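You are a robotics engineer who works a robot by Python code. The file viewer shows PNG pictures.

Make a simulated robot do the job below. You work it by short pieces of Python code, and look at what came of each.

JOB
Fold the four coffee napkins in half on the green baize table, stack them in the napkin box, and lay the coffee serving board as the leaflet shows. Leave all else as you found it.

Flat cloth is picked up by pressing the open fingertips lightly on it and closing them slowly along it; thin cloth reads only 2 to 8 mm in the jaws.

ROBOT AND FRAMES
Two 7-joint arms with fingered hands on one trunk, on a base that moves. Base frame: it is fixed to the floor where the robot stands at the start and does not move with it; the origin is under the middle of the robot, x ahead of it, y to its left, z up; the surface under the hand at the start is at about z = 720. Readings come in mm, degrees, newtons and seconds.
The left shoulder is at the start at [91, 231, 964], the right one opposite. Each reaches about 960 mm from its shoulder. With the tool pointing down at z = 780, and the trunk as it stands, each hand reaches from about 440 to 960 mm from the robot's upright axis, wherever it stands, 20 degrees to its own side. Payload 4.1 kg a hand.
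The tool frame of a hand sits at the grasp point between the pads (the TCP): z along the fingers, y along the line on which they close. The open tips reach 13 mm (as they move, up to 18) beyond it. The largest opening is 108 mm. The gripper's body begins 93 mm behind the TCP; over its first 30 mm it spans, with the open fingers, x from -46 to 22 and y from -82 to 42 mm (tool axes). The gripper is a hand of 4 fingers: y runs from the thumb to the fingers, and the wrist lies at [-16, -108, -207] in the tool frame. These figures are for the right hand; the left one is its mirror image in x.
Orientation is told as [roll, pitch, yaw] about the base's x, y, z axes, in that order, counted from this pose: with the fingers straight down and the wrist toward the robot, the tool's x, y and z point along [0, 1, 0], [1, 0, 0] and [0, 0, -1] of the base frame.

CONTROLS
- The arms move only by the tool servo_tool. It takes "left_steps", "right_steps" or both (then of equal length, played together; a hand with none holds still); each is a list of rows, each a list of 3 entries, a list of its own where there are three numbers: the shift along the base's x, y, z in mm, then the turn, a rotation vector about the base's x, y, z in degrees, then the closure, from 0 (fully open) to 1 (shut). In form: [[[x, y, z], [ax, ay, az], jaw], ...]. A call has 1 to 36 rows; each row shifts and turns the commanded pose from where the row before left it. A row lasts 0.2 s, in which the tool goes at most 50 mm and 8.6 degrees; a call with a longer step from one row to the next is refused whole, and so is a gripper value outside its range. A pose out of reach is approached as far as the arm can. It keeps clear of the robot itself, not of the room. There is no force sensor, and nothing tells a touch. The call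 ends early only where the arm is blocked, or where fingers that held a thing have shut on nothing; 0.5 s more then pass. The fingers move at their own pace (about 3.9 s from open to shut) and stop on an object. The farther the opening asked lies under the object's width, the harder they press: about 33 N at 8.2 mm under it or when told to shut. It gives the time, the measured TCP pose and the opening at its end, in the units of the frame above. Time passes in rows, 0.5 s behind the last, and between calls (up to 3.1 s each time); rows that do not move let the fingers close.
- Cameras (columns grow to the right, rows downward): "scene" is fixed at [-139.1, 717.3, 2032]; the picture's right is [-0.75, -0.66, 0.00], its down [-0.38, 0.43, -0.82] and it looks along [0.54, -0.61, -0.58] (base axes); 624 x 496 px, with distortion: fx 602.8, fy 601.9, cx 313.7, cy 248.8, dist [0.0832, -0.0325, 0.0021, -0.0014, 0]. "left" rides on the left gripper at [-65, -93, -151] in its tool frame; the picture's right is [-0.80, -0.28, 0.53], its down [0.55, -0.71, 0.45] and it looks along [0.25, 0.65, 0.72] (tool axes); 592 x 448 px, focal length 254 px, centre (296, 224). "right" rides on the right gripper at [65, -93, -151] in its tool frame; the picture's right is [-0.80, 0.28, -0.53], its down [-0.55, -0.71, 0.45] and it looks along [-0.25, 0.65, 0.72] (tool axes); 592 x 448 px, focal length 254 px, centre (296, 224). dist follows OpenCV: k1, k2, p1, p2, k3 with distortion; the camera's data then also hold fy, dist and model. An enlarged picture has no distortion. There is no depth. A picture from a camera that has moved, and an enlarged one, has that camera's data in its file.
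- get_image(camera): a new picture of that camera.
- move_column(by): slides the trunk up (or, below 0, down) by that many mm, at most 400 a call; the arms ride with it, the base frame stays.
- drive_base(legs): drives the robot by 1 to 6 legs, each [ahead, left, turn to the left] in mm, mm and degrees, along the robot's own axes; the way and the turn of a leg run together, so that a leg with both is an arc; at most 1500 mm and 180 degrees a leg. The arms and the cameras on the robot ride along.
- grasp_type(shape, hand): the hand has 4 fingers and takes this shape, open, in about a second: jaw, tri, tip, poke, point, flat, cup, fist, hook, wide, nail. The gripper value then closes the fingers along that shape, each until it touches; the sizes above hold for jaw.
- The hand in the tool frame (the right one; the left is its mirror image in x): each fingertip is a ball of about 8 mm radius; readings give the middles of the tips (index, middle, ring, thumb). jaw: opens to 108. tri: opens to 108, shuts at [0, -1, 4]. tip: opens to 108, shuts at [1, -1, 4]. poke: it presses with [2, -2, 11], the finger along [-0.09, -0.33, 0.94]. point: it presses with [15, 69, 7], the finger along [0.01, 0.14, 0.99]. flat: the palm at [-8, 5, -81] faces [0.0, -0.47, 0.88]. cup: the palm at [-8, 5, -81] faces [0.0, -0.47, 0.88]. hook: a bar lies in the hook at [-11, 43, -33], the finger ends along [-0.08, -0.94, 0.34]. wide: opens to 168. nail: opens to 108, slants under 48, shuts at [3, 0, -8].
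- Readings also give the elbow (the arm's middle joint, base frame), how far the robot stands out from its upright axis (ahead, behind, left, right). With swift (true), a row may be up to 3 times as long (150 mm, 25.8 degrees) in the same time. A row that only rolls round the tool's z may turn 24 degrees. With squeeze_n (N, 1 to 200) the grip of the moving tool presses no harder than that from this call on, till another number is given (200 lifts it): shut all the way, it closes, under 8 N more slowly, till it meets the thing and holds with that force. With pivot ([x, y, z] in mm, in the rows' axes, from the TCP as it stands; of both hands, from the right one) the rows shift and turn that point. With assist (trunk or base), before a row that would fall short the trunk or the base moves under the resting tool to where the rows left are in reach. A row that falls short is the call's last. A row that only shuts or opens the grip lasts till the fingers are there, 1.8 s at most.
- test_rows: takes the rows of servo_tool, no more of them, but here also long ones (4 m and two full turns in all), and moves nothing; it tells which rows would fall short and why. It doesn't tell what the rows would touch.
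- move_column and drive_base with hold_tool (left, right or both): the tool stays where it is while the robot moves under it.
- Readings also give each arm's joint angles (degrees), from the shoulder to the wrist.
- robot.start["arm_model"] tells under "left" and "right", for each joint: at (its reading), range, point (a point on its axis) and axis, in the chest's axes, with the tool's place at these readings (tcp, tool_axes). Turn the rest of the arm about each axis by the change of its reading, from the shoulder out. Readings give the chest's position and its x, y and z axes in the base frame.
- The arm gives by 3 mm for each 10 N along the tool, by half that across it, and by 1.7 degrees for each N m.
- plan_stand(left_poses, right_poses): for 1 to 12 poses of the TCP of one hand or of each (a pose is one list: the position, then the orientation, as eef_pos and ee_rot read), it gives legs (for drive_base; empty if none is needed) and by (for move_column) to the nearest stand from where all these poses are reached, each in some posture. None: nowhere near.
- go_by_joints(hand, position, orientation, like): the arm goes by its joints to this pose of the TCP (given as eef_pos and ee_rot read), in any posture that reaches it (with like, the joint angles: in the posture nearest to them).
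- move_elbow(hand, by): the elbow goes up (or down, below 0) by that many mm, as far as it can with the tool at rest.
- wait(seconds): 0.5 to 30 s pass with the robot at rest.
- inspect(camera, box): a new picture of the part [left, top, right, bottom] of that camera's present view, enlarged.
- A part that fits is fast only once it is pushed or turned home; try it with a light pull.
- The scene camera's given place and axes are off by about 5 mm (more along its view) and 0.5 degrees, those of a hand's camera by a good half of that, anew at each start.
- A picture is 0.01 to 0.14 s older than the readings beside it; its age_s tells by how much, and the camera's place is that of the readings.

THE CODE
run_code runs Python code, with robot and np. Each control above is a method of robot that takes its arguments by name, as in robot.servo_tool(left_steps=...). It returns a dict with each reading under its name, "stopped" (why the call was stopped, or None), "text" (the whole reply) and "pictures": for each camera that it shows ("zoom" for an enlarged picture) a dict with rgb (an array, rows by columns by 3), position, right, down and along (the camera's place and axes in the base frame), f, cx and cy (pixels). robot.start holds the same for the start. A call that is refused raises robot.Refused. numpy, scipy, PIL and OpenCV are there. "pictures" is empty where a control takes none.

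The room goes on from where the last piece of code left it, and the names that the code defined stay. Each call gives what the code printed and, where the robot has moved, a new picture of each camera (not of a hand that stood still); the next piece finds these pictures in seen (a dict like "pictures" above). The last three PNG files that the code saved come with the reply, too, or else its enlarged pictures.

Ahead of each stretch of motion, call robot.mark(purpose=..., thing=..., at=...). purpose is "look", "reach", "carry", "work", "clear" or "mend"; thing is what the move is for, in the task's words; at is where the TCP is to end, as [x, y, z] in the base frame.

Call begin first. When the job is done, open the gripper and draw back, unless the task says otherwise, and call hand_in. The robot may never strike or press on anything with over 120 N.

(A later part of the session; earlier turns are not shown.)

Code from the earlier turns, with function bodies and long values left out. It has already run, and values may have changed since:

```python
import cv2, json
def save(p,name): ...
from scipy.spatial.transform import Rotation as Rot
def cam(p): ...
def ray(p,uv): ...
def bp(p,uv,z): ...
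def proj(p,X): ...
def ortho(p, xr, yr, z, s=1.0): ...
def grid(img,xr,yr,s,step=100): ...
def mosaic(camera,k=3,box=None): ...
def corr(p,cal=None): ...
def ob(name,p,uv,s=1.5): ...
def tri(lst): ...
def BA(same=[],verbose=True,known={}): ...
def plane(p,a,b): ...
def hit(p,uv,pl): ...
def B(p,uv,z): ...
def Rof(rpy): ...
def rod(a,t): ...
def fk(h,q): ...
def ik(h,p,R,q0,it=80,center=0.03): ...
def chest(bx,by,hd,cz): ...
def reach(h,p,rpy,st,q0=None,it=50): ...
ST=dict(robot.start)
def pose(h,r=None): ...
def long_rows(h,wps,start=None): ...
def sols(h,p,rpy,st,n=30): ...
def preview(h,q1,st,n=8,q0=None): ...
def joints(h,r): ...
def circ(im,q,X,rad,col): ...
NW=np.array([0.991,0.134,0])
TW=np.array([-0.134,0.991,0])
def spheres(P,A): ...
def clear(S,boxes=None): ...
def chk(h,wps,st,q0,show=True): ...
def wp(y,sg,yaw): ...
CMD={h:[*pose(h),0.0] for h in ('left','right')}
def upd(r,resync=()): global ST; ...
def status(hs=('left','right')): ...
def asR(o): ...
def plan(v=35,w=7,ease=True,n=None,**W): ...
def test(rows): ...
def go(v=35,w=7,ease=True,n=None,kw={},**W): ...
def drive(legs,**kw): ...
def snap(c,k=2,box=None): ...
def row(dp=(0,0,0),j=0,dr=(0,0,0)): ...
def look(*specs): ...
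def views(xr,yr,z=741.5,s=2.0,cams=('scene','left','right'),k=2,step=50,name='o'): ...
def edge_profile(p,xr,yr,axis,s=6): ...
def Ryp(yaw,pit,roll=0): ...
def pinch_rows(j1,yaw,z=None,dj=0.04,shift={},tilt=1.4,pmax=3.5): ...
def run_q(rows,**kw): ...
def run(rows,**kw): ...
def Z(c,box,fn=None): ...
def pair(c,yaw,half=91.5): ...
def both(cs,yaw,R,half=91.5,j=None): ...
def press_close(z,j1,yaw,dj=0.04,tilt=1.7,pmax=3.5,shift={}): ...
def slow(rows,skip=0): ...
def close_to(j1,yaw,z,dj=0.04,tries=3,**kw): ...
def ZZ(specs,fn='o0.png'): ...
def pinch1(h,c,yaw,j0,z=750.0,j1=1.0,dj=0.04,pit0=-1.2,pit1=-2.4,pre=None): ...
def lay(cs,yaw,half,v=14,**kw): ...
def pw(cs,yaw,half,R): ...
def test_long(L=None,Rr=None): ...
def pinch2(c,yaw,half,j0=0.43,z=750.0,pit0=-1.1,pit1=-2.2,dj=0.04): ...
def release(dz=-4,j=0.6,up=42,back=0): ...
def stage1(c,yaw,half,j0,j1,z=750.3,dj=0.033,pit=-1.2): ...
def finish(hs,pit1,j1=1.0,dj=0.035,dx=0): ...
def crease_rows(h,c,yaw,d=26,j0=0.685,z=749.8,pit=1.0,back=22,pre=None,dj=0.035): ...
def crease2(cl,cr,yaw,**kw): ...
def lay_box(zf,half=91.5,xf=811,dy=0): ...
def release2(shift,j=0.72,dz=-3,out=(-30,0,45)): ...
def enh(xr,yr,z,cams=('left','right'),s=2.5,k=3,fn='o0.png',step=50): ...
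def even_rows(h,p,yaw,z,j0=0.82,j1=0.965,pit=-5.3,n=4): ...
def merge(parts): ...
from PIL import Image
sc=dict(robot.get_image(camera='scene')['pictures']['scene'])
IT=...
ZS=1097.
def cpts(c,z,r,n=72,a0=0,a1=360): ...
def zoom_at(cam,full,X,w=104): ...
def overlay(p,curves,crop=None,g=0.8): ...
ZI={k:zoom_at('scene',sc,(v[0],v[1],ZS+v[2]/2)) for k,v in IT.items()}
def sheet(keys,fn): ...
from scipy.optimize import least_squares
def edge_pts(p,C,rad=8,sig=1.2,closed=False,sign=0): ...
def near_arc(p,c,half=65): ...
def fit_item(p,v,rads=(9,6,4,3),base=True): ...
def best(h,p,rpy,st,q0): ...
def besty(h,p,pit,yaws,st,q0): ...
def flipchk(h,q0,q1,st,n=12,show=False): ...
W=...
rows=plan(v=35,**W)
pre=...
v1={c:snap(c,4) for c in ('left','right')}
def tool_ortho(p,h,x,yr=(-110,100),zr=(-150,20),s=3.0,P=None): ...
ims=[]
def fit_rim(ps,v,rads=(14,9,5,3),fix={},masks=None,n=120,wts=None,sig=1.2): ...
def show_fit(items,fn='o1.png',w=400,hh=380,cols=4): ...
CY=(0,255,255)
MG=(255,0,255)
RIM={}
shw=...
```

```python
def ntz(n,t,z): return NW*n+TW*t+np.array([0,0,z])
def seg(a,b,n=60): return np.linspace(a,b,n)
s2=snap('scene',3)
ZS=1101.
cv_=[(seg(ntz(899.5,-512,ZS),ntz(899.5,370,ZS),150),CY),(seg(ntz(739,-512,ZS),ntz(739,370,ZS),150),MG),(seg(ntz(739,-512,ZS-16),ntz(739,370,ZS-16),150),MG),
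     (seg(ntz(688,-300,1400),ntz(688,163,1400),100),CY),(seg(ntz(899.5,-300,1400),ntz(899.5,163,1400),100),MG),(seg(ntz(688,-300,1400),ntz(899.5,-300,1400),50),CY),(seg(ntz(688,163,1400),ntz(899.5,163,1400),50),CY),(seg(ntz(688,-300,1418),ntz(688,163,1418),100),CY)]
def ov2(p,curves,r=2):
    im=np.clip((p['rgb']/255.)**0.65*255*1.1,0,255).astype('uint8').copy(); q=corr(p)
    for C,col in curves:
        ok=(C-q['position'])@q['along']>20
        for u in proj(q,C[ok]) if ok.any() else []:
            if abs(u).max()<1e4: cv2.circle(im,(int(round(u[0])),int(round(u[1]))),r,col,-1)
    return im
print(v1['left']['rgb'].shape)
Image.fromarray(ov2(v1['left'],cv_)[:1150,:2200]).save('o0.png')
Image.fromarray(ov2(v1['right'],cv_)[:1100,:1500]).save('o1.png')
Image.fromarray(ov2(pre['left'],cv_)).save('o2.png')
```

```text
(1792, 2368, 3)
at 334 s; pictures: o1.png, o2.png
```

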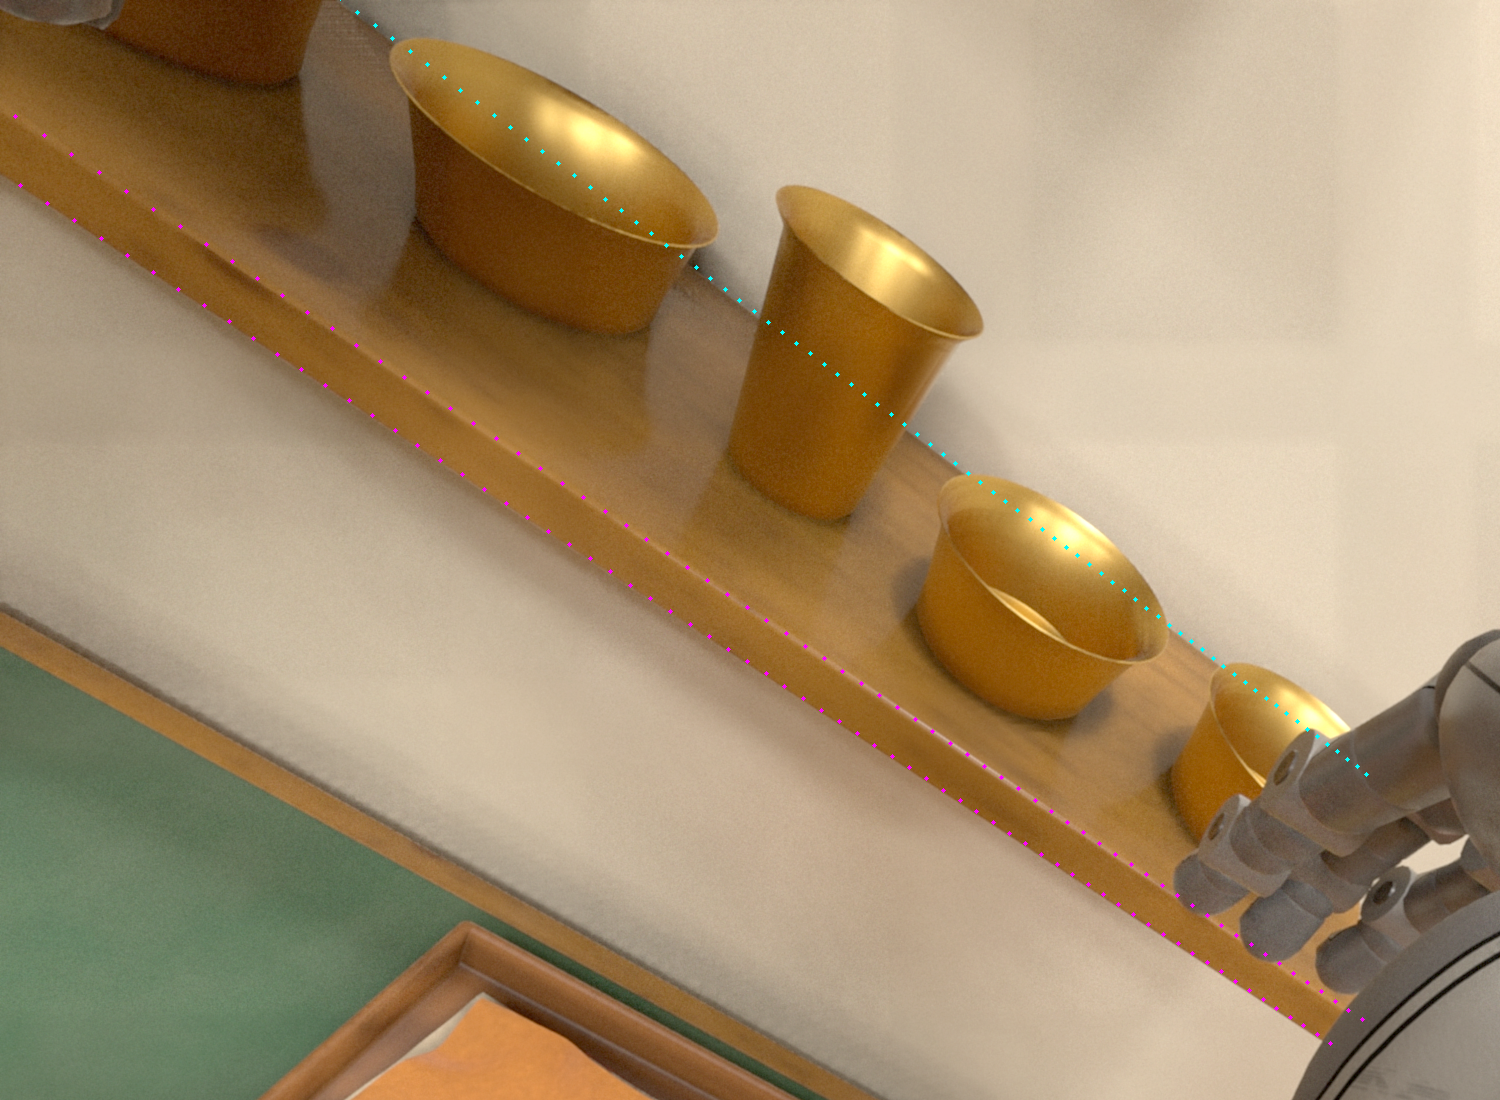

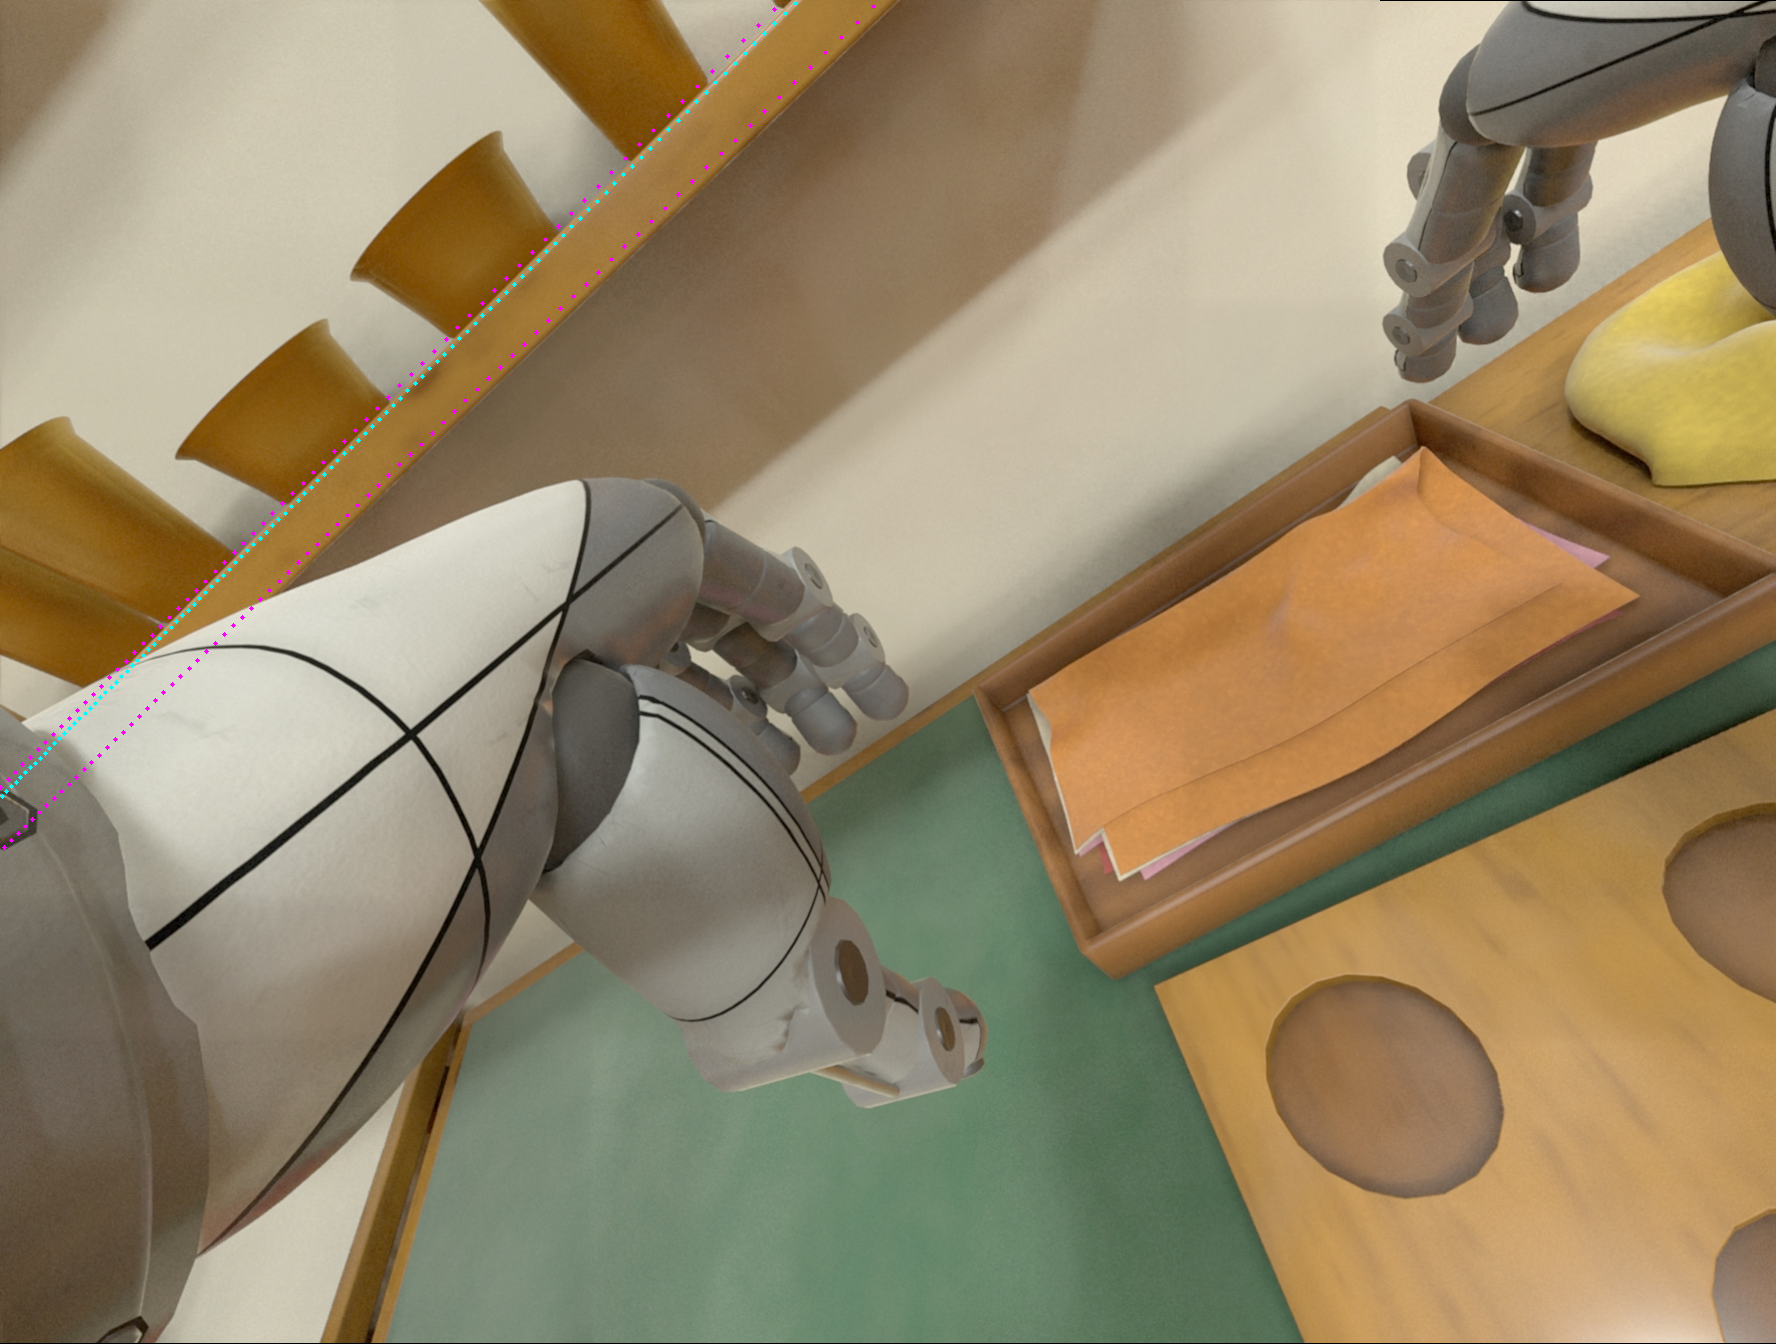

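```python
im=ov2(v1['left'],cv_,3)[:1000,:1300]; Image.fromarray(im).save('o0.png')
def arm_pts(h):
    c=np.array(ST['chest position']); Rc=np.array([ST['chest x axis'],ST['chest y axis'],ST['chest z axis']]).T if 'chest x axis' in ST else None
    return c,Rc
print([k for k in ST])
```

```text
['stopped', 'text', 'clock', 'left_eef_pos', 'left_ee_rot', 'left_finger_gap', 'left_shape', 'left_fingertips', 'left_joint angles', 'left_elbow', 'right_eef_pos', 'right_ee_rot', 'right_finger_gap', 'right_shape', 'right_fingertips', 'right_joint angles', 'right_elbow', 'trunk travel left (down, up)', 'robot x, y, heading', 'stands out', 'chest position', 'chest axes', 'pictures', 'arm_model', "left joints allow a turn about the tool's z of", "right joints allow a turn about the tool's z of", 'stopped in row 2 (right hand)', 'stopped in row 1 (right hand)', 'stopped in row 1 (left hand)', 'stopped in row 12 (right hand)', 'stopped in row 6 (right hand)', 'stopped in leg 1', 'stopped in row 6 (left hand)']
at 334 s; pictures: o0.png
```

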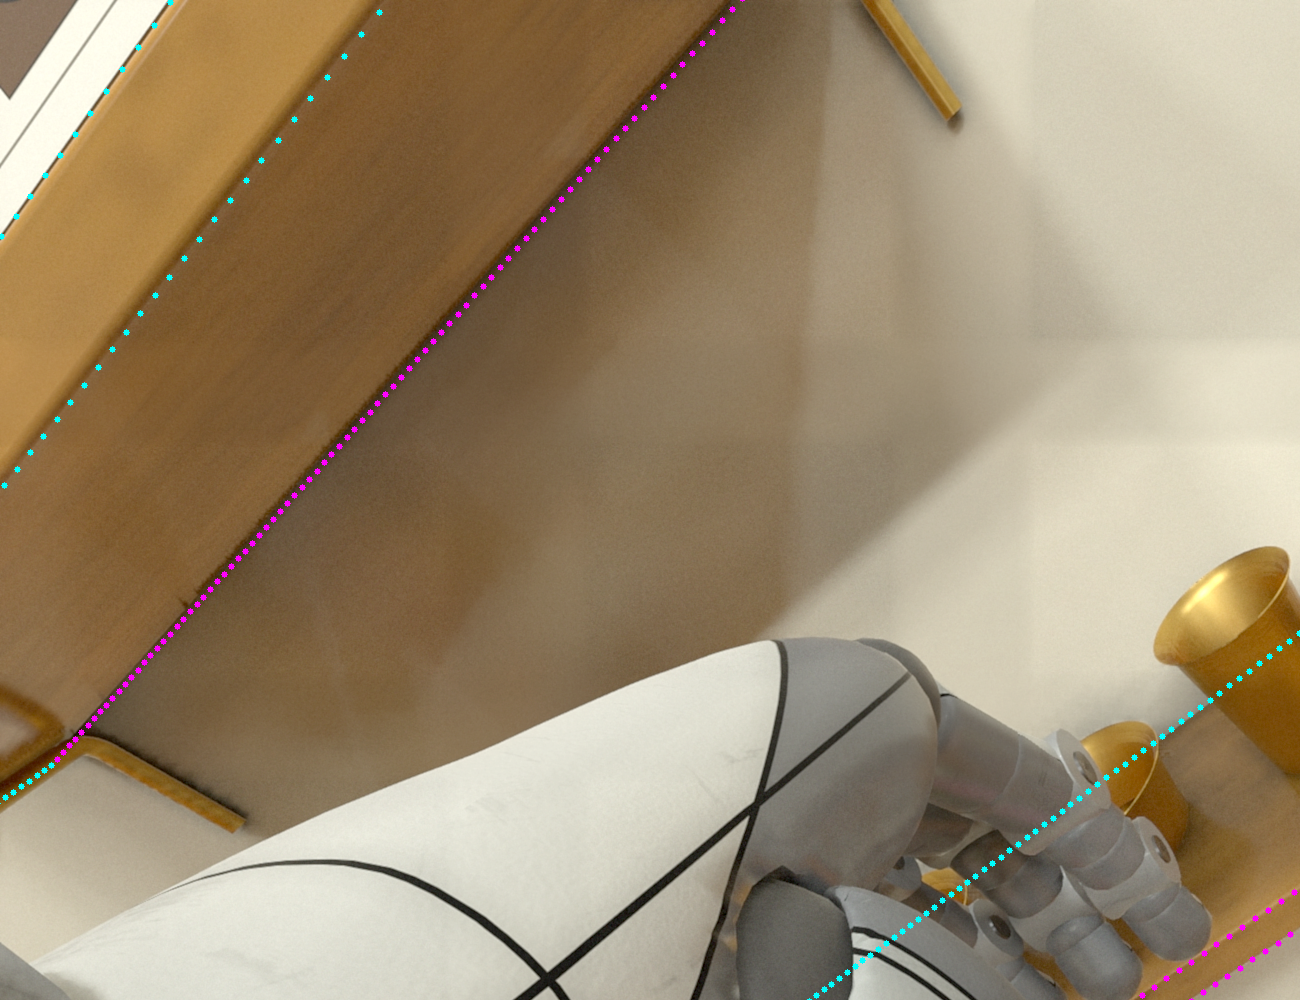

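```python
def cyl(c,a,r,s0,s1,n=36):
    u=np.cross(a,[0.3,0.5,0.8]); u/=np.linalg.norm(u); v=np.cross(a,u); th=np.linspace(0,2*np.pi,n,endpoint=False)
    ring=r*(np.outer(np.cos(th),u)+np.outer(np.sin(th),v)); return np.vstack([c+a*s0+ring,c+a*s1+ring])
pz=Z('scene',[300,140,460,267]); cur=[]
for h in ('left','right'):
    tp,tR,P,A=joints(h,ST); W=P[5]; F=P[4]+A[4]*((W-P[4])@A[4]); a=(W-F)/np.linalg.norm(W-F)
    print(h,'W',W.round(0),'F',F.round(0),'off',np.linalg.norm(W-F).round(0),'a',a.round(2),'A5',A[5].round(2),'A6',A[6].round(2))
    cur+=[(seg(F,W,10),(255,0,0)),(seg(W,tp,20),(255,255,0)),(cyl(W,a,42,-42,45),CY),(cyl(F,a,42,-30,30),MG)]
im=cv2.resize(pz['rgb'],None,fx=2,fy=2,interpolation=cv2.INTER_CUBIC); q=corr(pz); im0=im.copy()
for C,col in cur:
    for u in proj(q,C): cv2.circle(im,(int(u[0]*2),int(u[1]*2)),2,col,-1)
Image.fromarray(im).save('o0.png')
```

```text
left W [ 446. -140. 1387.] F [ 487. -132. 1437.] off 65.0 a [-0.64 -0.13 -0.76] A5 [0.64 0.13 0.76] A6 [-0.75 -0.09  0.65]
right W [ 512. -367. 1337.] F [ 471. -341. 1294.] off 65.0 a [ 0.63 -0.4   0.67] A5 [ 0.63 -0.4   0.67] A6 [ 0.75  0.09 -0.65]
at 334 s; pictures: o0.png
```

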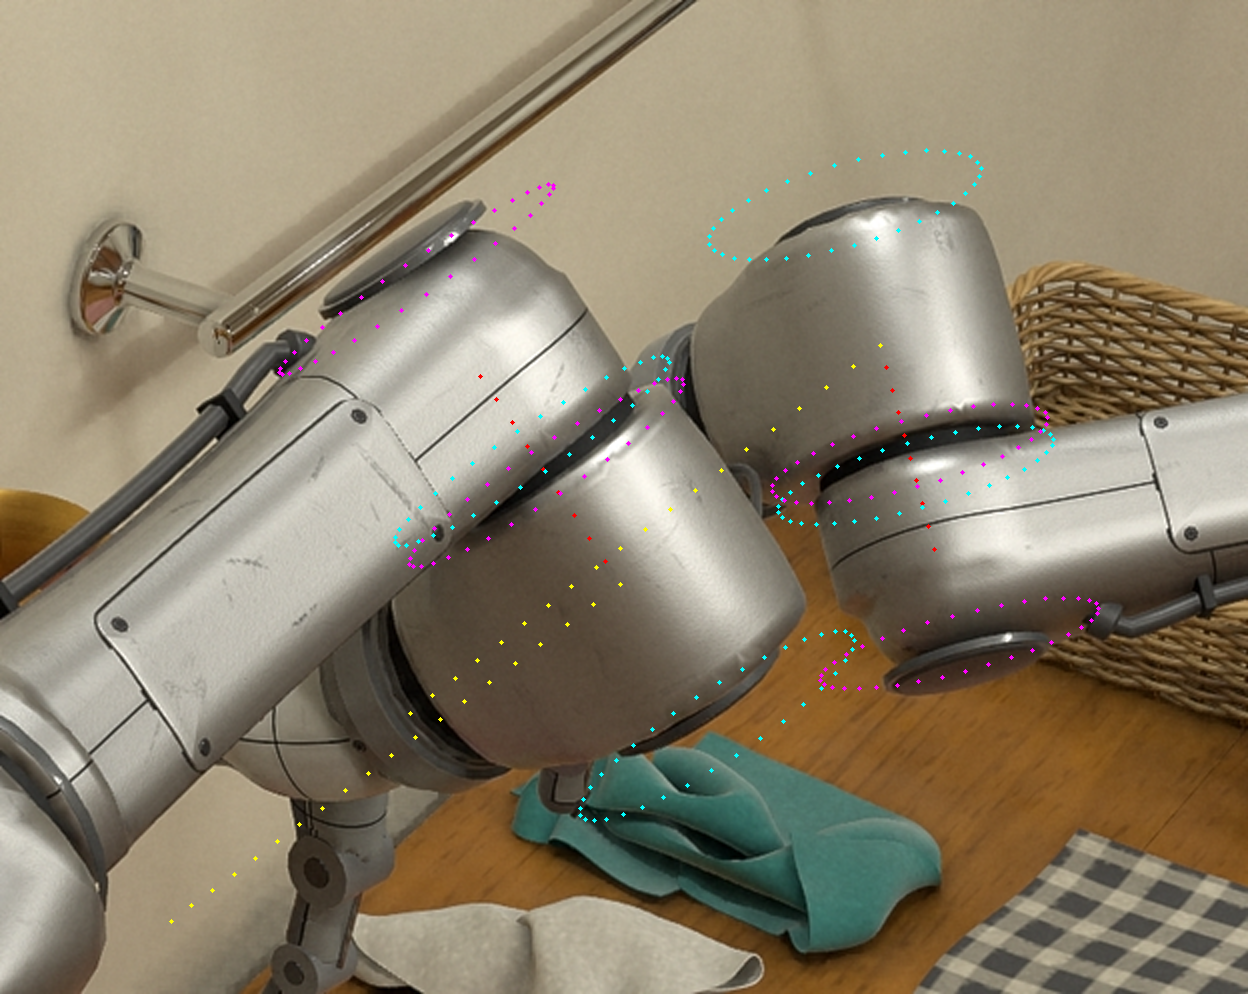

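```python
HZ={'p':1156.,'t':1176.2,'b':1138.8}; RR={'p':28.0,'t':30.4,'b':41.5}
OBJ={}
for k,v in IT.items():
    if k=='lid': continue
    u=proj(corr(ZI[k]),np.array([v[0],v[1],1097+v[2]]))[0]; c=np.ravel(B(ZI[k],u,HZ[k[0]])); OBJ[k]=c
    print(k,c.round(1),'nt',round(c@NW),round(c@TW), (RIM[k][:3]-c).round(1) if k in RIM else '')
q=corr(pz); d=ray(q,np.array([55,140.]))[0]; s=(899.5-q['position']@NW)/(d@NW); X=q['position']+s*d; print('rail mount',X.round(0),X@TW)
REC={'c':[499,-278,30],'FL':[583,-202,35.5],'FR':[595,-343,35.5],'NR':[416,-357,35.5],'NL':[404,-216,35.5]}
ZB=757.2; shw=[]; ZR={}
for k,v in REC.items():
    ZR[k]=zoom_at('scene',sc,(v[0],v[1],ZB))
    w,e=fit_rim([ZR[k]],[v[0],v[1],ZB,v[2]],fix={2:ZB},rads=(9,6,4,3)); print(k,w.round(1),e); REC[k]=[w[0],w[1],w[3]]
    shw.append((ZR[k],[(cpts(w,ZB,w[3],48),CY)]))
for k,p in (('FL',pre['left']),('FR',pre['right']),('FL',v1['left']),('FL',v1['right']),('FR',v1['left'])):
    v=REC[k]; w,e=fit_rim([p],[v[0],v[1],ZB,v[2]],fix={2:ZB},rads=(12,8,4,3)); print(k,p['cam'],w.round(1),e); shw.append((p,[(cpts(w,ZB,w[3],48),CY)]))
show_fit(shw,cols=5,w=380,hh=340)
```

```text
pot [ 782.7  376.1 1156. ] nt 826 268 
t1 [ 772.   295.8 1176.2] nt 805 190 
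t2 [ 805.7  224.  1176.2] nt 828 114 
t3 [ 792.6  136.5 1176.2] nt 804 29 
b1 [ 823.4   51.  1138.8] nt 823 -60 
b2 [ 847.6  -54.8 1138.8] nt 833 -168 [-1.   1.5 -1.5]
t4 [ 843.8 -152.8 1176.2] nt 816 -264 [-4.3 -0.  -0. ]
b3 [ 841.7 -240.6 1138.8] nt 802 -351 [-2.6  1.4 -0. ]
b4 [ 855.1 -342.7 1138.8] nt 801 -454 [ 4.8 -0.4 -4.3]
rail mount [ 982. -548. 1120.] -674.3068039570576
c [ 499.2 -279.2  757.2   30.4] [0.01]
FL [ 581.2 -203.9  757.2   35.6] [0.32]
FR [ 594.8 -342.2  757.2   35.9] [0.12]
NR [ 414.8 -356.2  757.2   35.9] [0.12]
NL [ 403.8 -216.   757.2   35.9] [0.11]
FL left [ 582.3 -200.5  757.2   35.8] [0.11]
FR right [ 592.4 -341.3  757.2   35.9] [0.1]
FL left [ 582.2 -200.2  757.2   35.9] [0.14]
FL right [ 581.2 -201.8  757.2   35.8] [0.13]
FR left [ 593.2 -339.8  757.2   35.7] [0.14]
at 334 s; pictures: o1.png
```

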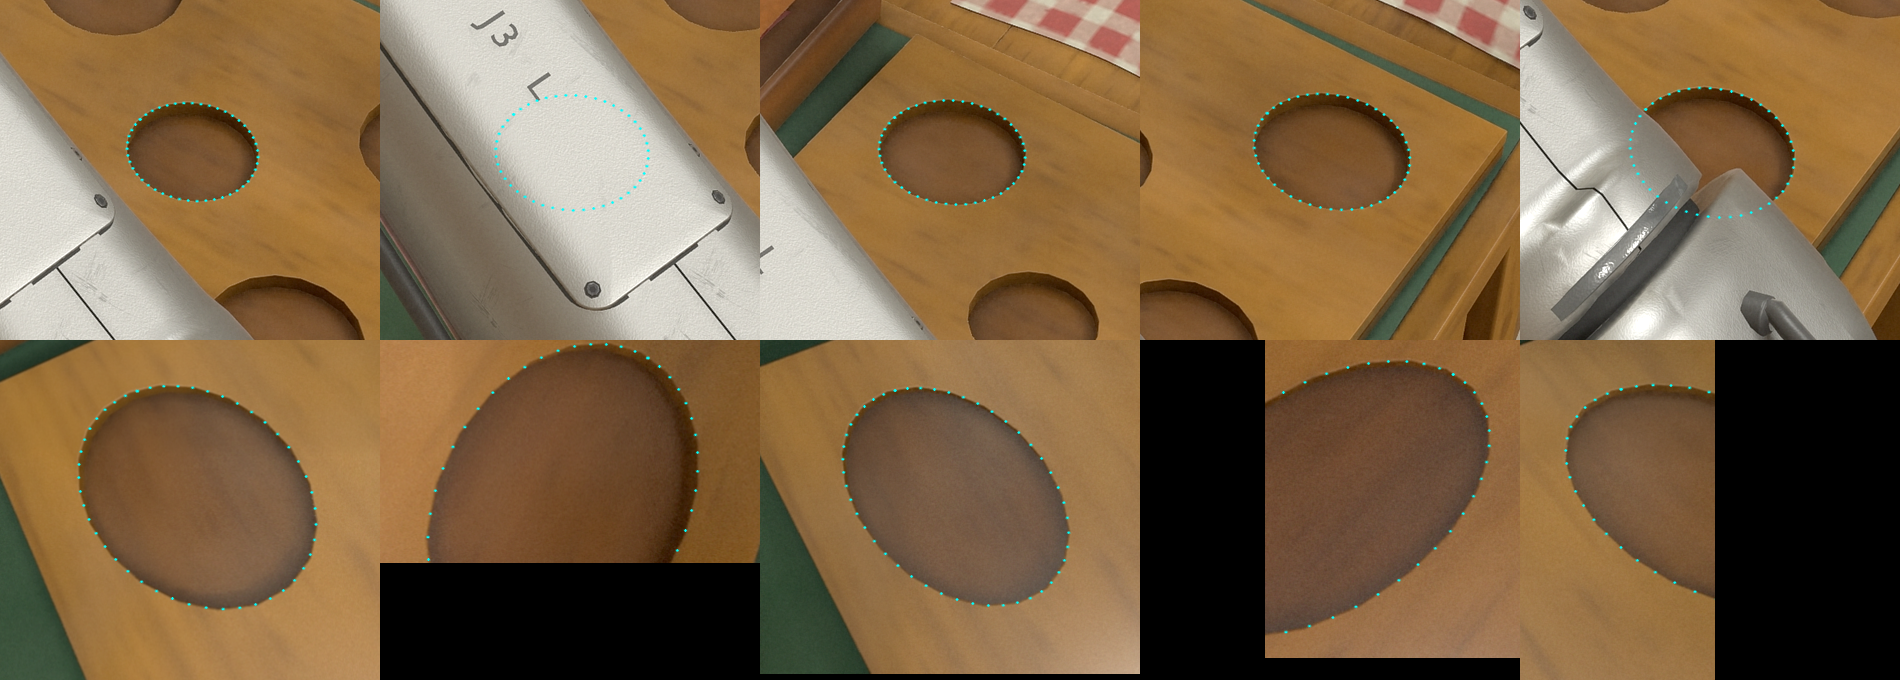

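```python
REC={'c':np.array([497.8,-277.8]),'FL':np.array([582.0,-201.0]),'FR':np.array([592.8,-340.6]),'NR':np.array([413.4,-354.8]),'NL':np.array([402.4,-214.6])}
for k in OBJ: OBJ[k]=OBJ[k]+[-2,1,0]
OBJ['t4']=np.array([839.8,-152.7,1176.2]); OBJ['b3']=np.array([839.1,-239.3,1138.8]); OBJ['lid']=np.array([757,442,1110.])
# obstacle cylinders: name -> list of (x,y,r,z0,z1)
def cyls(k,c):
    x,y,z=c
    return {'p':[(x,y,28,z-55,z)],'t':[(x,y,30.5,z-6,z),(x,y,26,z-75,z-6)],'b':[(x,y,41.6,z-6,z),(x,y,36,z-37.5,z-6)],'l':[(x,y,29,z-9,z),(x,y,8,z,z+16)]}[k[0]]
BOX2={'shelf':([739,-512,1081],[950,370,1101]),'upper':([688,-300,1399],[950,163,1419]),'leaf':([695,-290,1417],[950,155,1700]),'brL':([790,115,1388],[950,140,1400]),'brR':([790,-275,1388],[950,-250,1400]),'wall':([899.5,-3000,0],[1200,3000,3000]),'table':([290,-512,690],[880,420,741]),'board':([305,-467,740],[605,-205,757.2]),'nbox':([630,-500,740],[832,-195,780])}
def hand_spheres(h,T,R,gap,ring=True):
    a=gap/2+8; m=-1 if h=='left' else 1; S=[]
    for x,z0 in ((9,4),(-10,4),(-28,0))[:3 if ring else 2]:
        pip=max(a-3,30+0.35*a); dip=0.68*a+0.32*pip+ (3 if a<50 else 0.5)
        pts=[((x,a,z0),8),((x,(a+dip)/2,z0-8),8),((x,dip,z0-15),9),((x,(dip+pip)/2,z0-27),9),((x,pip,z0-39),10.5),((x,(pip+28)/2,-58),11),((x,28,-80),14)]
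        S+=pts
    xt=1-8*gap/108
    S+=[((xt,-a,2.5),8),((xt,-a-2-(60-a)*0.1,-14),10),((xt,-0.5*a-30,-42),13),((-5,-38,-80),28),((-13,5,-100),30),((-13,-40,-130),38),((65,-93,-151),28)]
    return [(T+R@np.array([m*p[0],p[1],p[2]],float),r) for p,r in S]
def clear2(S,skip=(),objs=None):
    C=np.array([s[0] for s in S]); r=np.array([s[1] for s in S],float); W=np.c_[C@NW,C@TW,C[:,2]]; out={}
    for nm,(lo,hi) in BOX2.items():
        if nm in skip: continue
        d=np.linalg.norm(np.maximum(0,np.maximum(np.array(lo)-W,W-np.array(hi))),axis=1)-r; out[nm]=(d.min(),int(d.argmin()))
    for k,c in (objs or OBJ).items():
        if k in skip: continue
        d=np.min([np.hypot(np.maximum(0,np.hypot(C[:,0]-x,C[:,1]-y)-rr),np.maximum(0,np.maximum(z0-C[:,2],C[:,2]-z1)))-r for x,y,rr,z0,z1 in cyls(k,c)],axis=0); out[k]=(d.min(),int(d.argmin()))
    return out
def stnow():
    c=ST['chest position']; return (c[0]-4,c[1],ST['robot x, y, heading'][2],c[2])
def posechk(h,p,R,gap,q0=None,st=None,skip=(),ring=True,top=3,it=50):
    st=st or stnow(); c,Rc=chest(*st); R=asR(R); p=np.array(p,float); q0=np.array(ST[h+'_joint angles']) if q0 is None else q0
    q,e,m,P=ik(h,Rc.T@(p-c),Rc.T@R,q0,it); tp,tR,P,A=fk(h,q)
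    o=clear2(spheres(P@Rc.T+c,A@Rc.T)+hand_spheres(h,p,R,gap,ring),skip)
    return q,(int(m) if e<2 else -1),[(k,int(round(v[0])),v[1]) for k,v in sorted(o.items(),key=lambda kv:kv[1][0])[:top]]
def tcp_for(h,c,R,z,xo=-7):
    m=-1 if h=='left' else 1; p=np.array([c[0],c[1],z],float)-asR(R)@np.array([m*xo,0,4.]); return p
for yaw,pit in ((7,-3),(15,-3),(7,-8),(20,-8),(-5,-3)):
    R=Ryp(yaw,pit); p=tcp_for('left',OBJ['pot'],R,1141)
    q,m,o=posechk('left',p,R,73,skip=('pot',)); print('pot',yaw,pit,p.round(0),m,q.round(0),o,posechk('left',p+[0,0,40],R,73,skip=('pot',))[1:])
for pit in (-3,-8):
  for yaw in (-40,-25,-10,5):
    R=Ryp(yaw,pit); p=tcp_for('left',REC['c'],R,787); q,m,o=posechk('left',p,R,73); print('c',yaw,pit,m,q.round(0),o)
```

```text
pot 7 -3 [ 781.  370. 1145.] 16 [  93.   70.  -79.   64.  -93.   62. -156.] [('wall', 19, 26), ('shelf', 31, 31), ('t1', 40, 34)] (13, [('wall', 19, 26), ('t1', 41, 31), ('upper', 49, 37)])
pot 15 -3 [ 782.  370. 1145.] 26 [  96.   69.  -82.   65.  -97.   65. -145.] [('wall', 18, 12), ('shelf', 31, 31), ('t1', 33, 33)] (23, [('wall', 18, 12), ('t1', 35, 31), ('upper', 43, 37)])
pot 7 -8 [ 781.  370. 1145.] 21 [  94.   73.  -81.   70.  -96.   57. -151.] [('wall', 21, 19), ('shelf', 27, 31), ('t1', 39, 34)] (18, [('wall', 21, 19), ('t1', 41, 31), ('upper', 57, 37)])
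pot 20 -8 [ 783.  370. 1145.] 38 [  98.   71.  -85.   71. -104.   63. -133.] [('wall', 19, 12), ('shelf', 27, 31), ('t1', 29, 33)] (35, [('wall', 19, 12), ('t1', 31, 31), ('upper', 37, 0)])
pot -5 -3 [ 780.  370. 1145.] -1 [  87.   70.  -70.   62.  -88.   62. -172.] [('wall', 16, 26), ('shelf', 31, 31), ('t1', 40, 14)] (-1, [('wall', 16, 26), ('t1', 43, 10), ('upper', 61, 37)])
c -40 -3 23 [  94.    1. -100.   79. -131.   48.  -97.] [('board', 21, 31), ('table', 37, 31), ('nbox', 121, 26)]
c -25 -3 19 [  97.   -4. -101.   77. -129.   57.  -83.] [('board', 21, 31), ('table', 37, 31), ('nbox', 117, 26)]
c -10 -3 15 [  98.   -8. -101.   72. -125.   66.  -74.] [('board', 21, 31), ('table', 37, 31), ('nbox', 117, 26)]
c 5 -3 10 [  97.  -12. -100.   64. -120.   75.  -67.] [('board', 21, 31), ('table', 37, 31), ('nbox', 120, 19)]
c -40 -8 23 [  95.    1. -101.   84. -140.   50.  -88.] [('board', 17, 31), ('table', 33, 31), ('nbox', 122, 24)]
c -25 -8 18 [  99.   -5. -104.   80. -135.   59.  -74.] [('board', 17, 31), ('table', 33, 31), ('nbox', 119, 24)]
c -10 -8 13 [ 100.  -10. -103.   74. -129.   68.  -67.] [('board', 17, 31), ('table', 33, 31), ('nbox', 119, 24)]
c 5 -8 8 [  98.  -14. -102.   65. -123.   77.  -62.] [('board', 17, 31), ('table', 33, 31), ('nbox', 122, 17)]
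at 334 s; pictures: none, as the robot has not moved
```

```python
def pathchk(rows,skip=(),gap=None,held=None,every=1):
    out={}
    for h,x in rows.items():
        p,R=CMD[h][0].copy(),CMD[h][1].copy(); q=np.array(ST[h+'_joint angles']); mm=999; worst={}
        for i,(dp,dr,j) in enumerate(x):
            p=p+dp; R=Rot.from_rotvec(np.radians(dr)).as_matrix()@R
            if i%every and i<len(x)-1: continue
            q,m,o=posechk(h,p,R,gap or 108*(1-j),q,skip=skip,top=6,it=16); mm=min(mm,m)
            for k,d,s in o:
                if k not in worst or d<worst[k][0]: worst[k]=(d,i,s)
        print(h,len(x),'rows, margin',mm,sorted(worst.items(),key=lambda kv:kv[1][0])[:5])
Rp=Ryp(13,-4); pg=tcp_for('left',OBJ['pot'],Rp,1141,-1.5); print(pg)
rows=plan(v=40,left=[((640,150,1200),Ryp(10,-8),0.32),((700,335,1192),Ryp(13,-5),0.32),(pg+[0,0,42],Rp,0.32,25)])
pathchk(rows)
if test(rows):
    robot.mark(purpose='reach',thing='white pot',at=pg.round().tolist())
    ok=run_q(rows); print(ok); status(['left'])
```

```text
[ 780.75637663  375.57753094 1144.9902562 ]
left 18 rows, margin 21 [('t1', (13, 12, 10)), ('wall', (19, 17, 12)), ('pot', (22, 17, 31)), ('upper', (43, 14, 37)), ('leaf', (63, 14, 37))]
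18 rows: every row is in reach
True
left [ 780.6  376.4 1187.8] [0.2, -4.0, 12.9] d [-0.2  0.8  0.8] [ 0.2  0.  -0.1] gap 73.1 tips [[-8.8, 44.9, 3.7], [10.2, 44.5, 4.2], [27.2, 43.9, 1.4], [4.8, -44.0, 2.6]] q [95, 69, -73, 63, -99, 70, -150]
t 337.6 base [4.4, -10.9, -0.5] chest [6.2, -12.4, 1176.6] stopped None
at 338 s; pictures: scene, left
```

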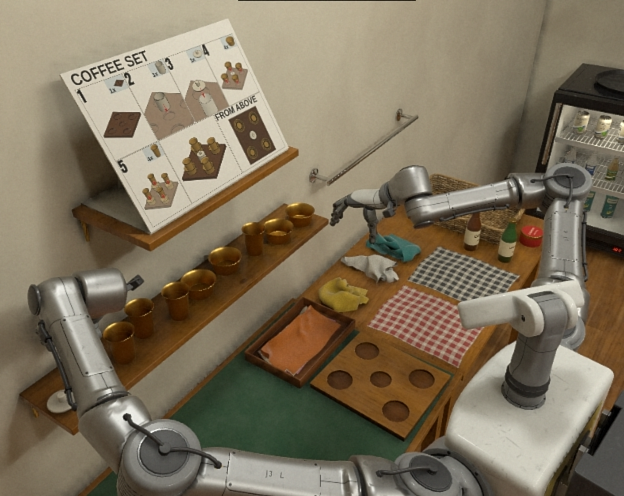

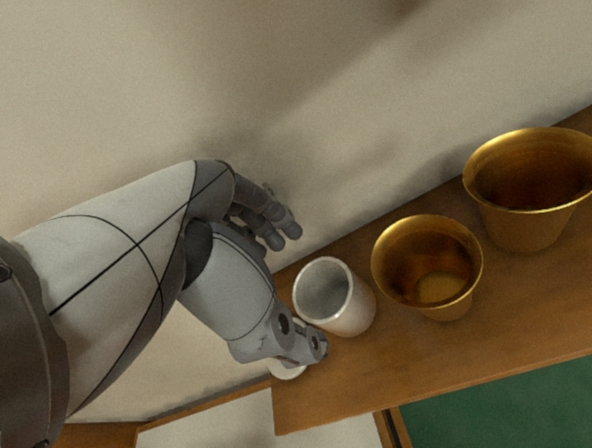

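```python
v2=snap('left',4); shw=[]
for k in ('pot','t1','t2'):
    c=OBJ[k]; w,e=fit_rim([v2],[c[0],c[1],c[2],RR[k[0]]],fix={2:c[2]},rads=(12,8,5,3)); w2,e2=fit_rim([v2,ZI[k]],w,rads=(5,3),wts=[1,0.3]); w3,e3=fit_rim([v2],w,rads=(5,3),fix={3:RR[k[0]]})
    print(k,c.round(1),'z fixed',w.round(1),e,'with scene',w2.round(1),e2,'r fixed',w3.round(1),e3); shw.append((v2,[(cpts(w,w[2],w[3],48),CY),(cpts(w,ZS,{'p':27.5,'t':20.5}[k[0]],48),MG)]))
show_fit(shw,cols=3,w=600,hh=600)
```

```text
pot [ 780.7  377.1 1156. ] z fixed [ 781.7  376.4 1156.    26.5] [0.19] with scene [ 781.   375.3 1158.3   26.2] [0.18, 0.11] r fixed [ 782.1  374.9 1155.8   28. ] [0.02]
t1 [ 770.   296.8 1176.2] z fixed [ 771.   295.2 1176.2   30.6] [0.11] with scene [ 771.   295.2 1176.3   30.5] [0.12, 0.12] r fixed [ 770.7  295.1 1176.9   30.4] [0.1]
t2 [ 803.7  225.  1176.2] z fixed [ 804.1  223.5 1176.2   30.5] [0.07] with scene [ 803.2  224.1 1177.7   30.2] [0.11, 0.09] r fixed [ 803.9  223.6 1176.6   30.4] [0.06]
at 338 s; pictures: o1.png
```

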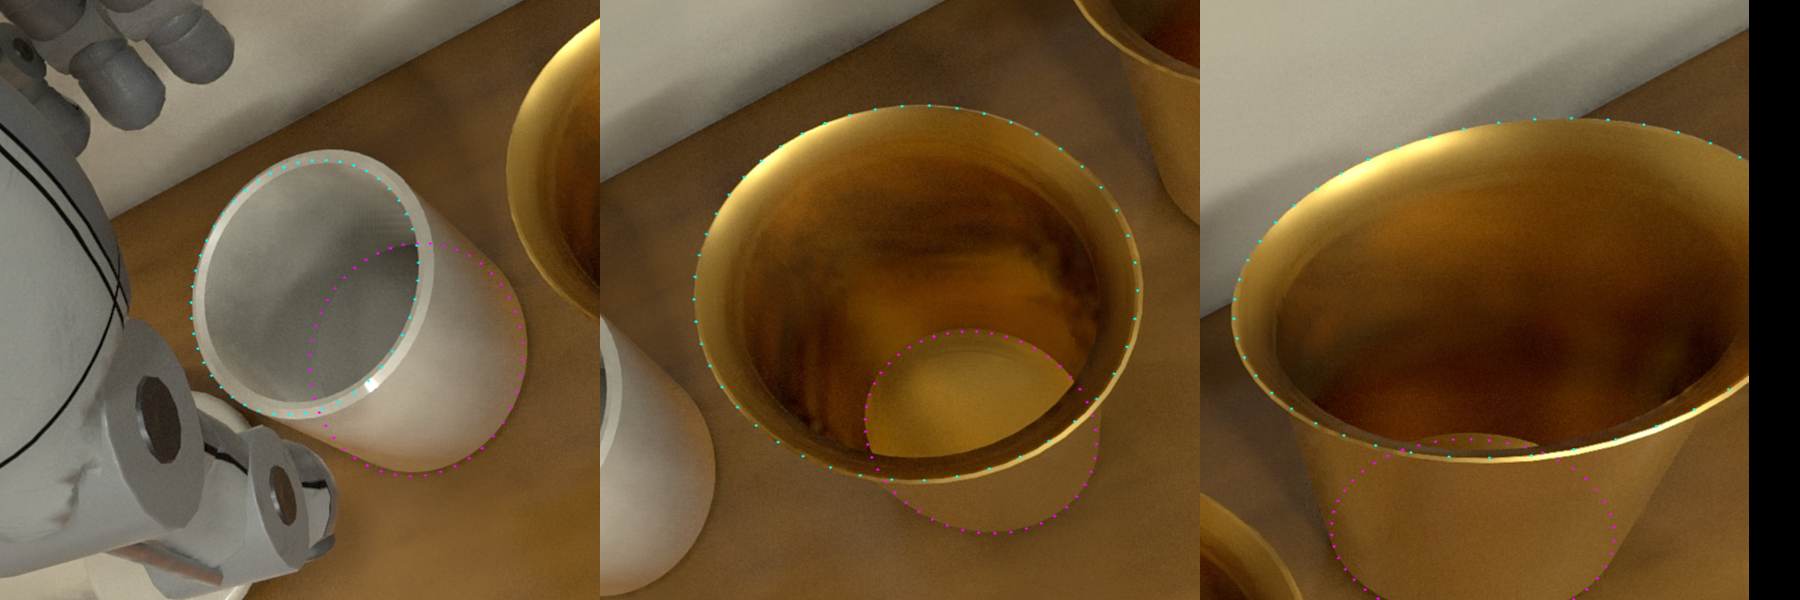

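```python
OBJ['pot']=np.array([782.1,374.9,1155.8]); OBJ['t1']=np.array([770.9,295.2,1176.4]); OBJ['t2']=np.array([804.0,223.6,1176.4])
def off(h): return pose(h)[0]-CMD[h][0]
pg=tcp_for('left',OBJ['pot'],Rp,1140.5,-1.5)-off('left')
rows=plan(v=14,left=[(pg,Rp,0.32)]); rows['left']+=[row(j=1.0)]
robot.mark(purpose='reach',thing='white pot',at=pg.round().tolist())
ok=run_q(rows,squeeze_n=15); print(ok); status(['left'])
def fit_pose(p,c,rad,nrm=(0,0,1),rads=(10,6,4,3),mask=None,extra=[],n=120,sig=1.2,prior=0.02):
    # circle of known radius with free tilt; returns centre, normal
    ps=p if isinstance(p,list) else [p]; qs=[corr(x) for x in ps]
    v=np.r_[c,np.degrees(np.arcsin(nrm[0])),np.degrees(np.arcsin(nrm[1]))]; t0=v[3:].copy()
    def cur(v):
        R=Rot.from_rotvec(np.radians([-v[4],v[3],0])).as_matrix(); return v[:3]+cpts((0,0),0,rad,n)@R.T
    for r_ in rads:
        E=[edge_pts(x,cur(v),r_,sig) for x in ps]; S=[np.linalg.norm(v[:3]-q['position'])/q['f'] for q in qs]
        f=lambda w:np.concatenate([(((proj(q,cur(w))-e)*nn).sum(1))[ok]*s for q,(e,nn,ok),s in zip(qs,E,S)]+[prior*(w[3:]-t0)])
        r=least_squares(f,v,loss='cauchy',f_scale=0.15 if r_<8 else 0.6); v=r.x
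    return v,cur(v),round(float(np.median(abs(r.fun))),3)
pz=Z('left',[240,200,400,321]); v,C,e=fit_pose(pz,OBJ['pot'],28); print(v.round(1),e)
Image.fromarray(overlay(pz,[(C[::2],CY)])).save('o0.png')
```

```text
True
left [ 782.2  372.7 1144.1] [0.2, -3.9, 12.9] d [-0.1  0.1  0.4] [ 0.2  0.1 -0.1] gap 46.9 tips [[-9.4, 30.9, 3.8], [10.3, 30.6, 4.5], [26.9, 24.2, 1.2], [2.7, -32.5, 2.4]] q [91, 70, -74, 66, -101, 66, -147]
t 341.4 base [4.4, -10.9, -0.5] chest [6.3, -12.4, 1176.7] stopped None
[7.7950e+02 3.7220e+02 1.1585e+03 5.4000e+00 9.0000e-01] 0.108
at 341 s; pictures: scene, left, o0.png
```

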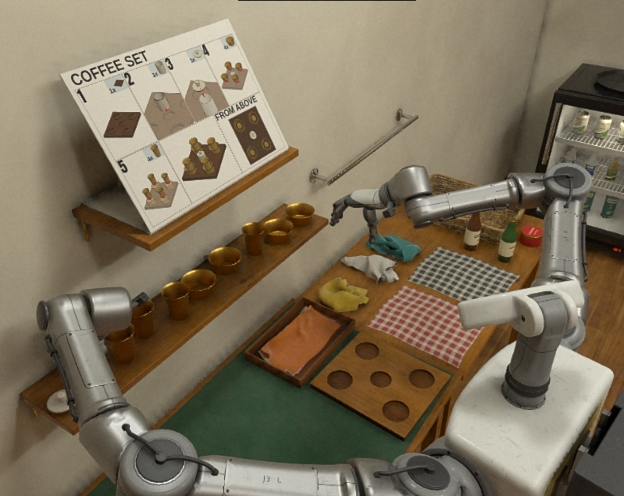

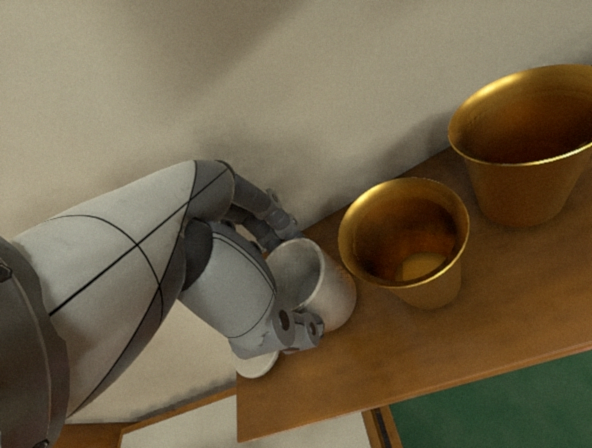

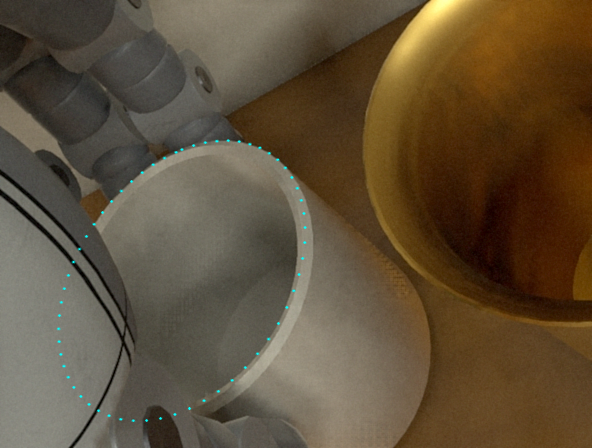

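```python
p0=CMD['left'][0].copy(); T,R=pose('left'); HELD={'left':R.T@(np.array([782.1,374.0,1155.8])-T)}
def tcp_place(h,c,R): return np.array(c,float)-asR(R)@HELD[h]
Rc_=Ryp(-25,-4); ph=tcp_place('left',[*REC['c'],757.2+55+28],Rc_); print(HELD,ph)
rows=plan(v=40,left=[(p0+[-2,0,16],None,None,10),(p0-NW*80+[0,0,24],None,None,25),((625,300,1140),Ryp(8,-4)),((550,0,980),Ryp(-12,-4)),(ph+[4,40,35],Ryp(-24,-4)),(ph,Rc_,None,22)])
OBJ.pop('pot'); pathchk(rows,gap=50)
if test(rows):
    robot.mark(purpose='carry',thing='white pot',at=(ph-[0,0,38]).round().tolist())
    ok=run_q(rows); print(ok); status(['left'])
pz=Z('left',[230,215,410,351]); save(pz,'o0.png')
```

```text
{'left': array([  1.33020699,   0.98808158, -11.6552239 ])} [ 497.0813586  -278.93261304  828.50424255]
left 27 rows, margin 21 [('wall', (24, 0, 14)), ('t1', (32, 4, 12)), ('shelf', (36, 0, 31)), ('lid', (45, 0, 24)), ('board', (59, 26, 31))]
27 rows: every row is in reach
True
left [ 496.9 -279.4  828.9] [0.1, -3.7, -25.0] d [-0.2 -0.5  0.4] [0.2 0.2 0. ] gap 46.2 tips [[-9.5, 31.1, 4.6], [10.3, 30.6, 4.5], [26.9, 24.2, 1.2], [2.7, -34.6, 2.1]] q [87, 2, -85, 83, -138, 71, -95]
t 348.1 base [4.4, -10.9, -0.5] chest [6.1, -15.3, 1176.4] stopped None
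at 348 s; pictures: scene, left, o0.png
```

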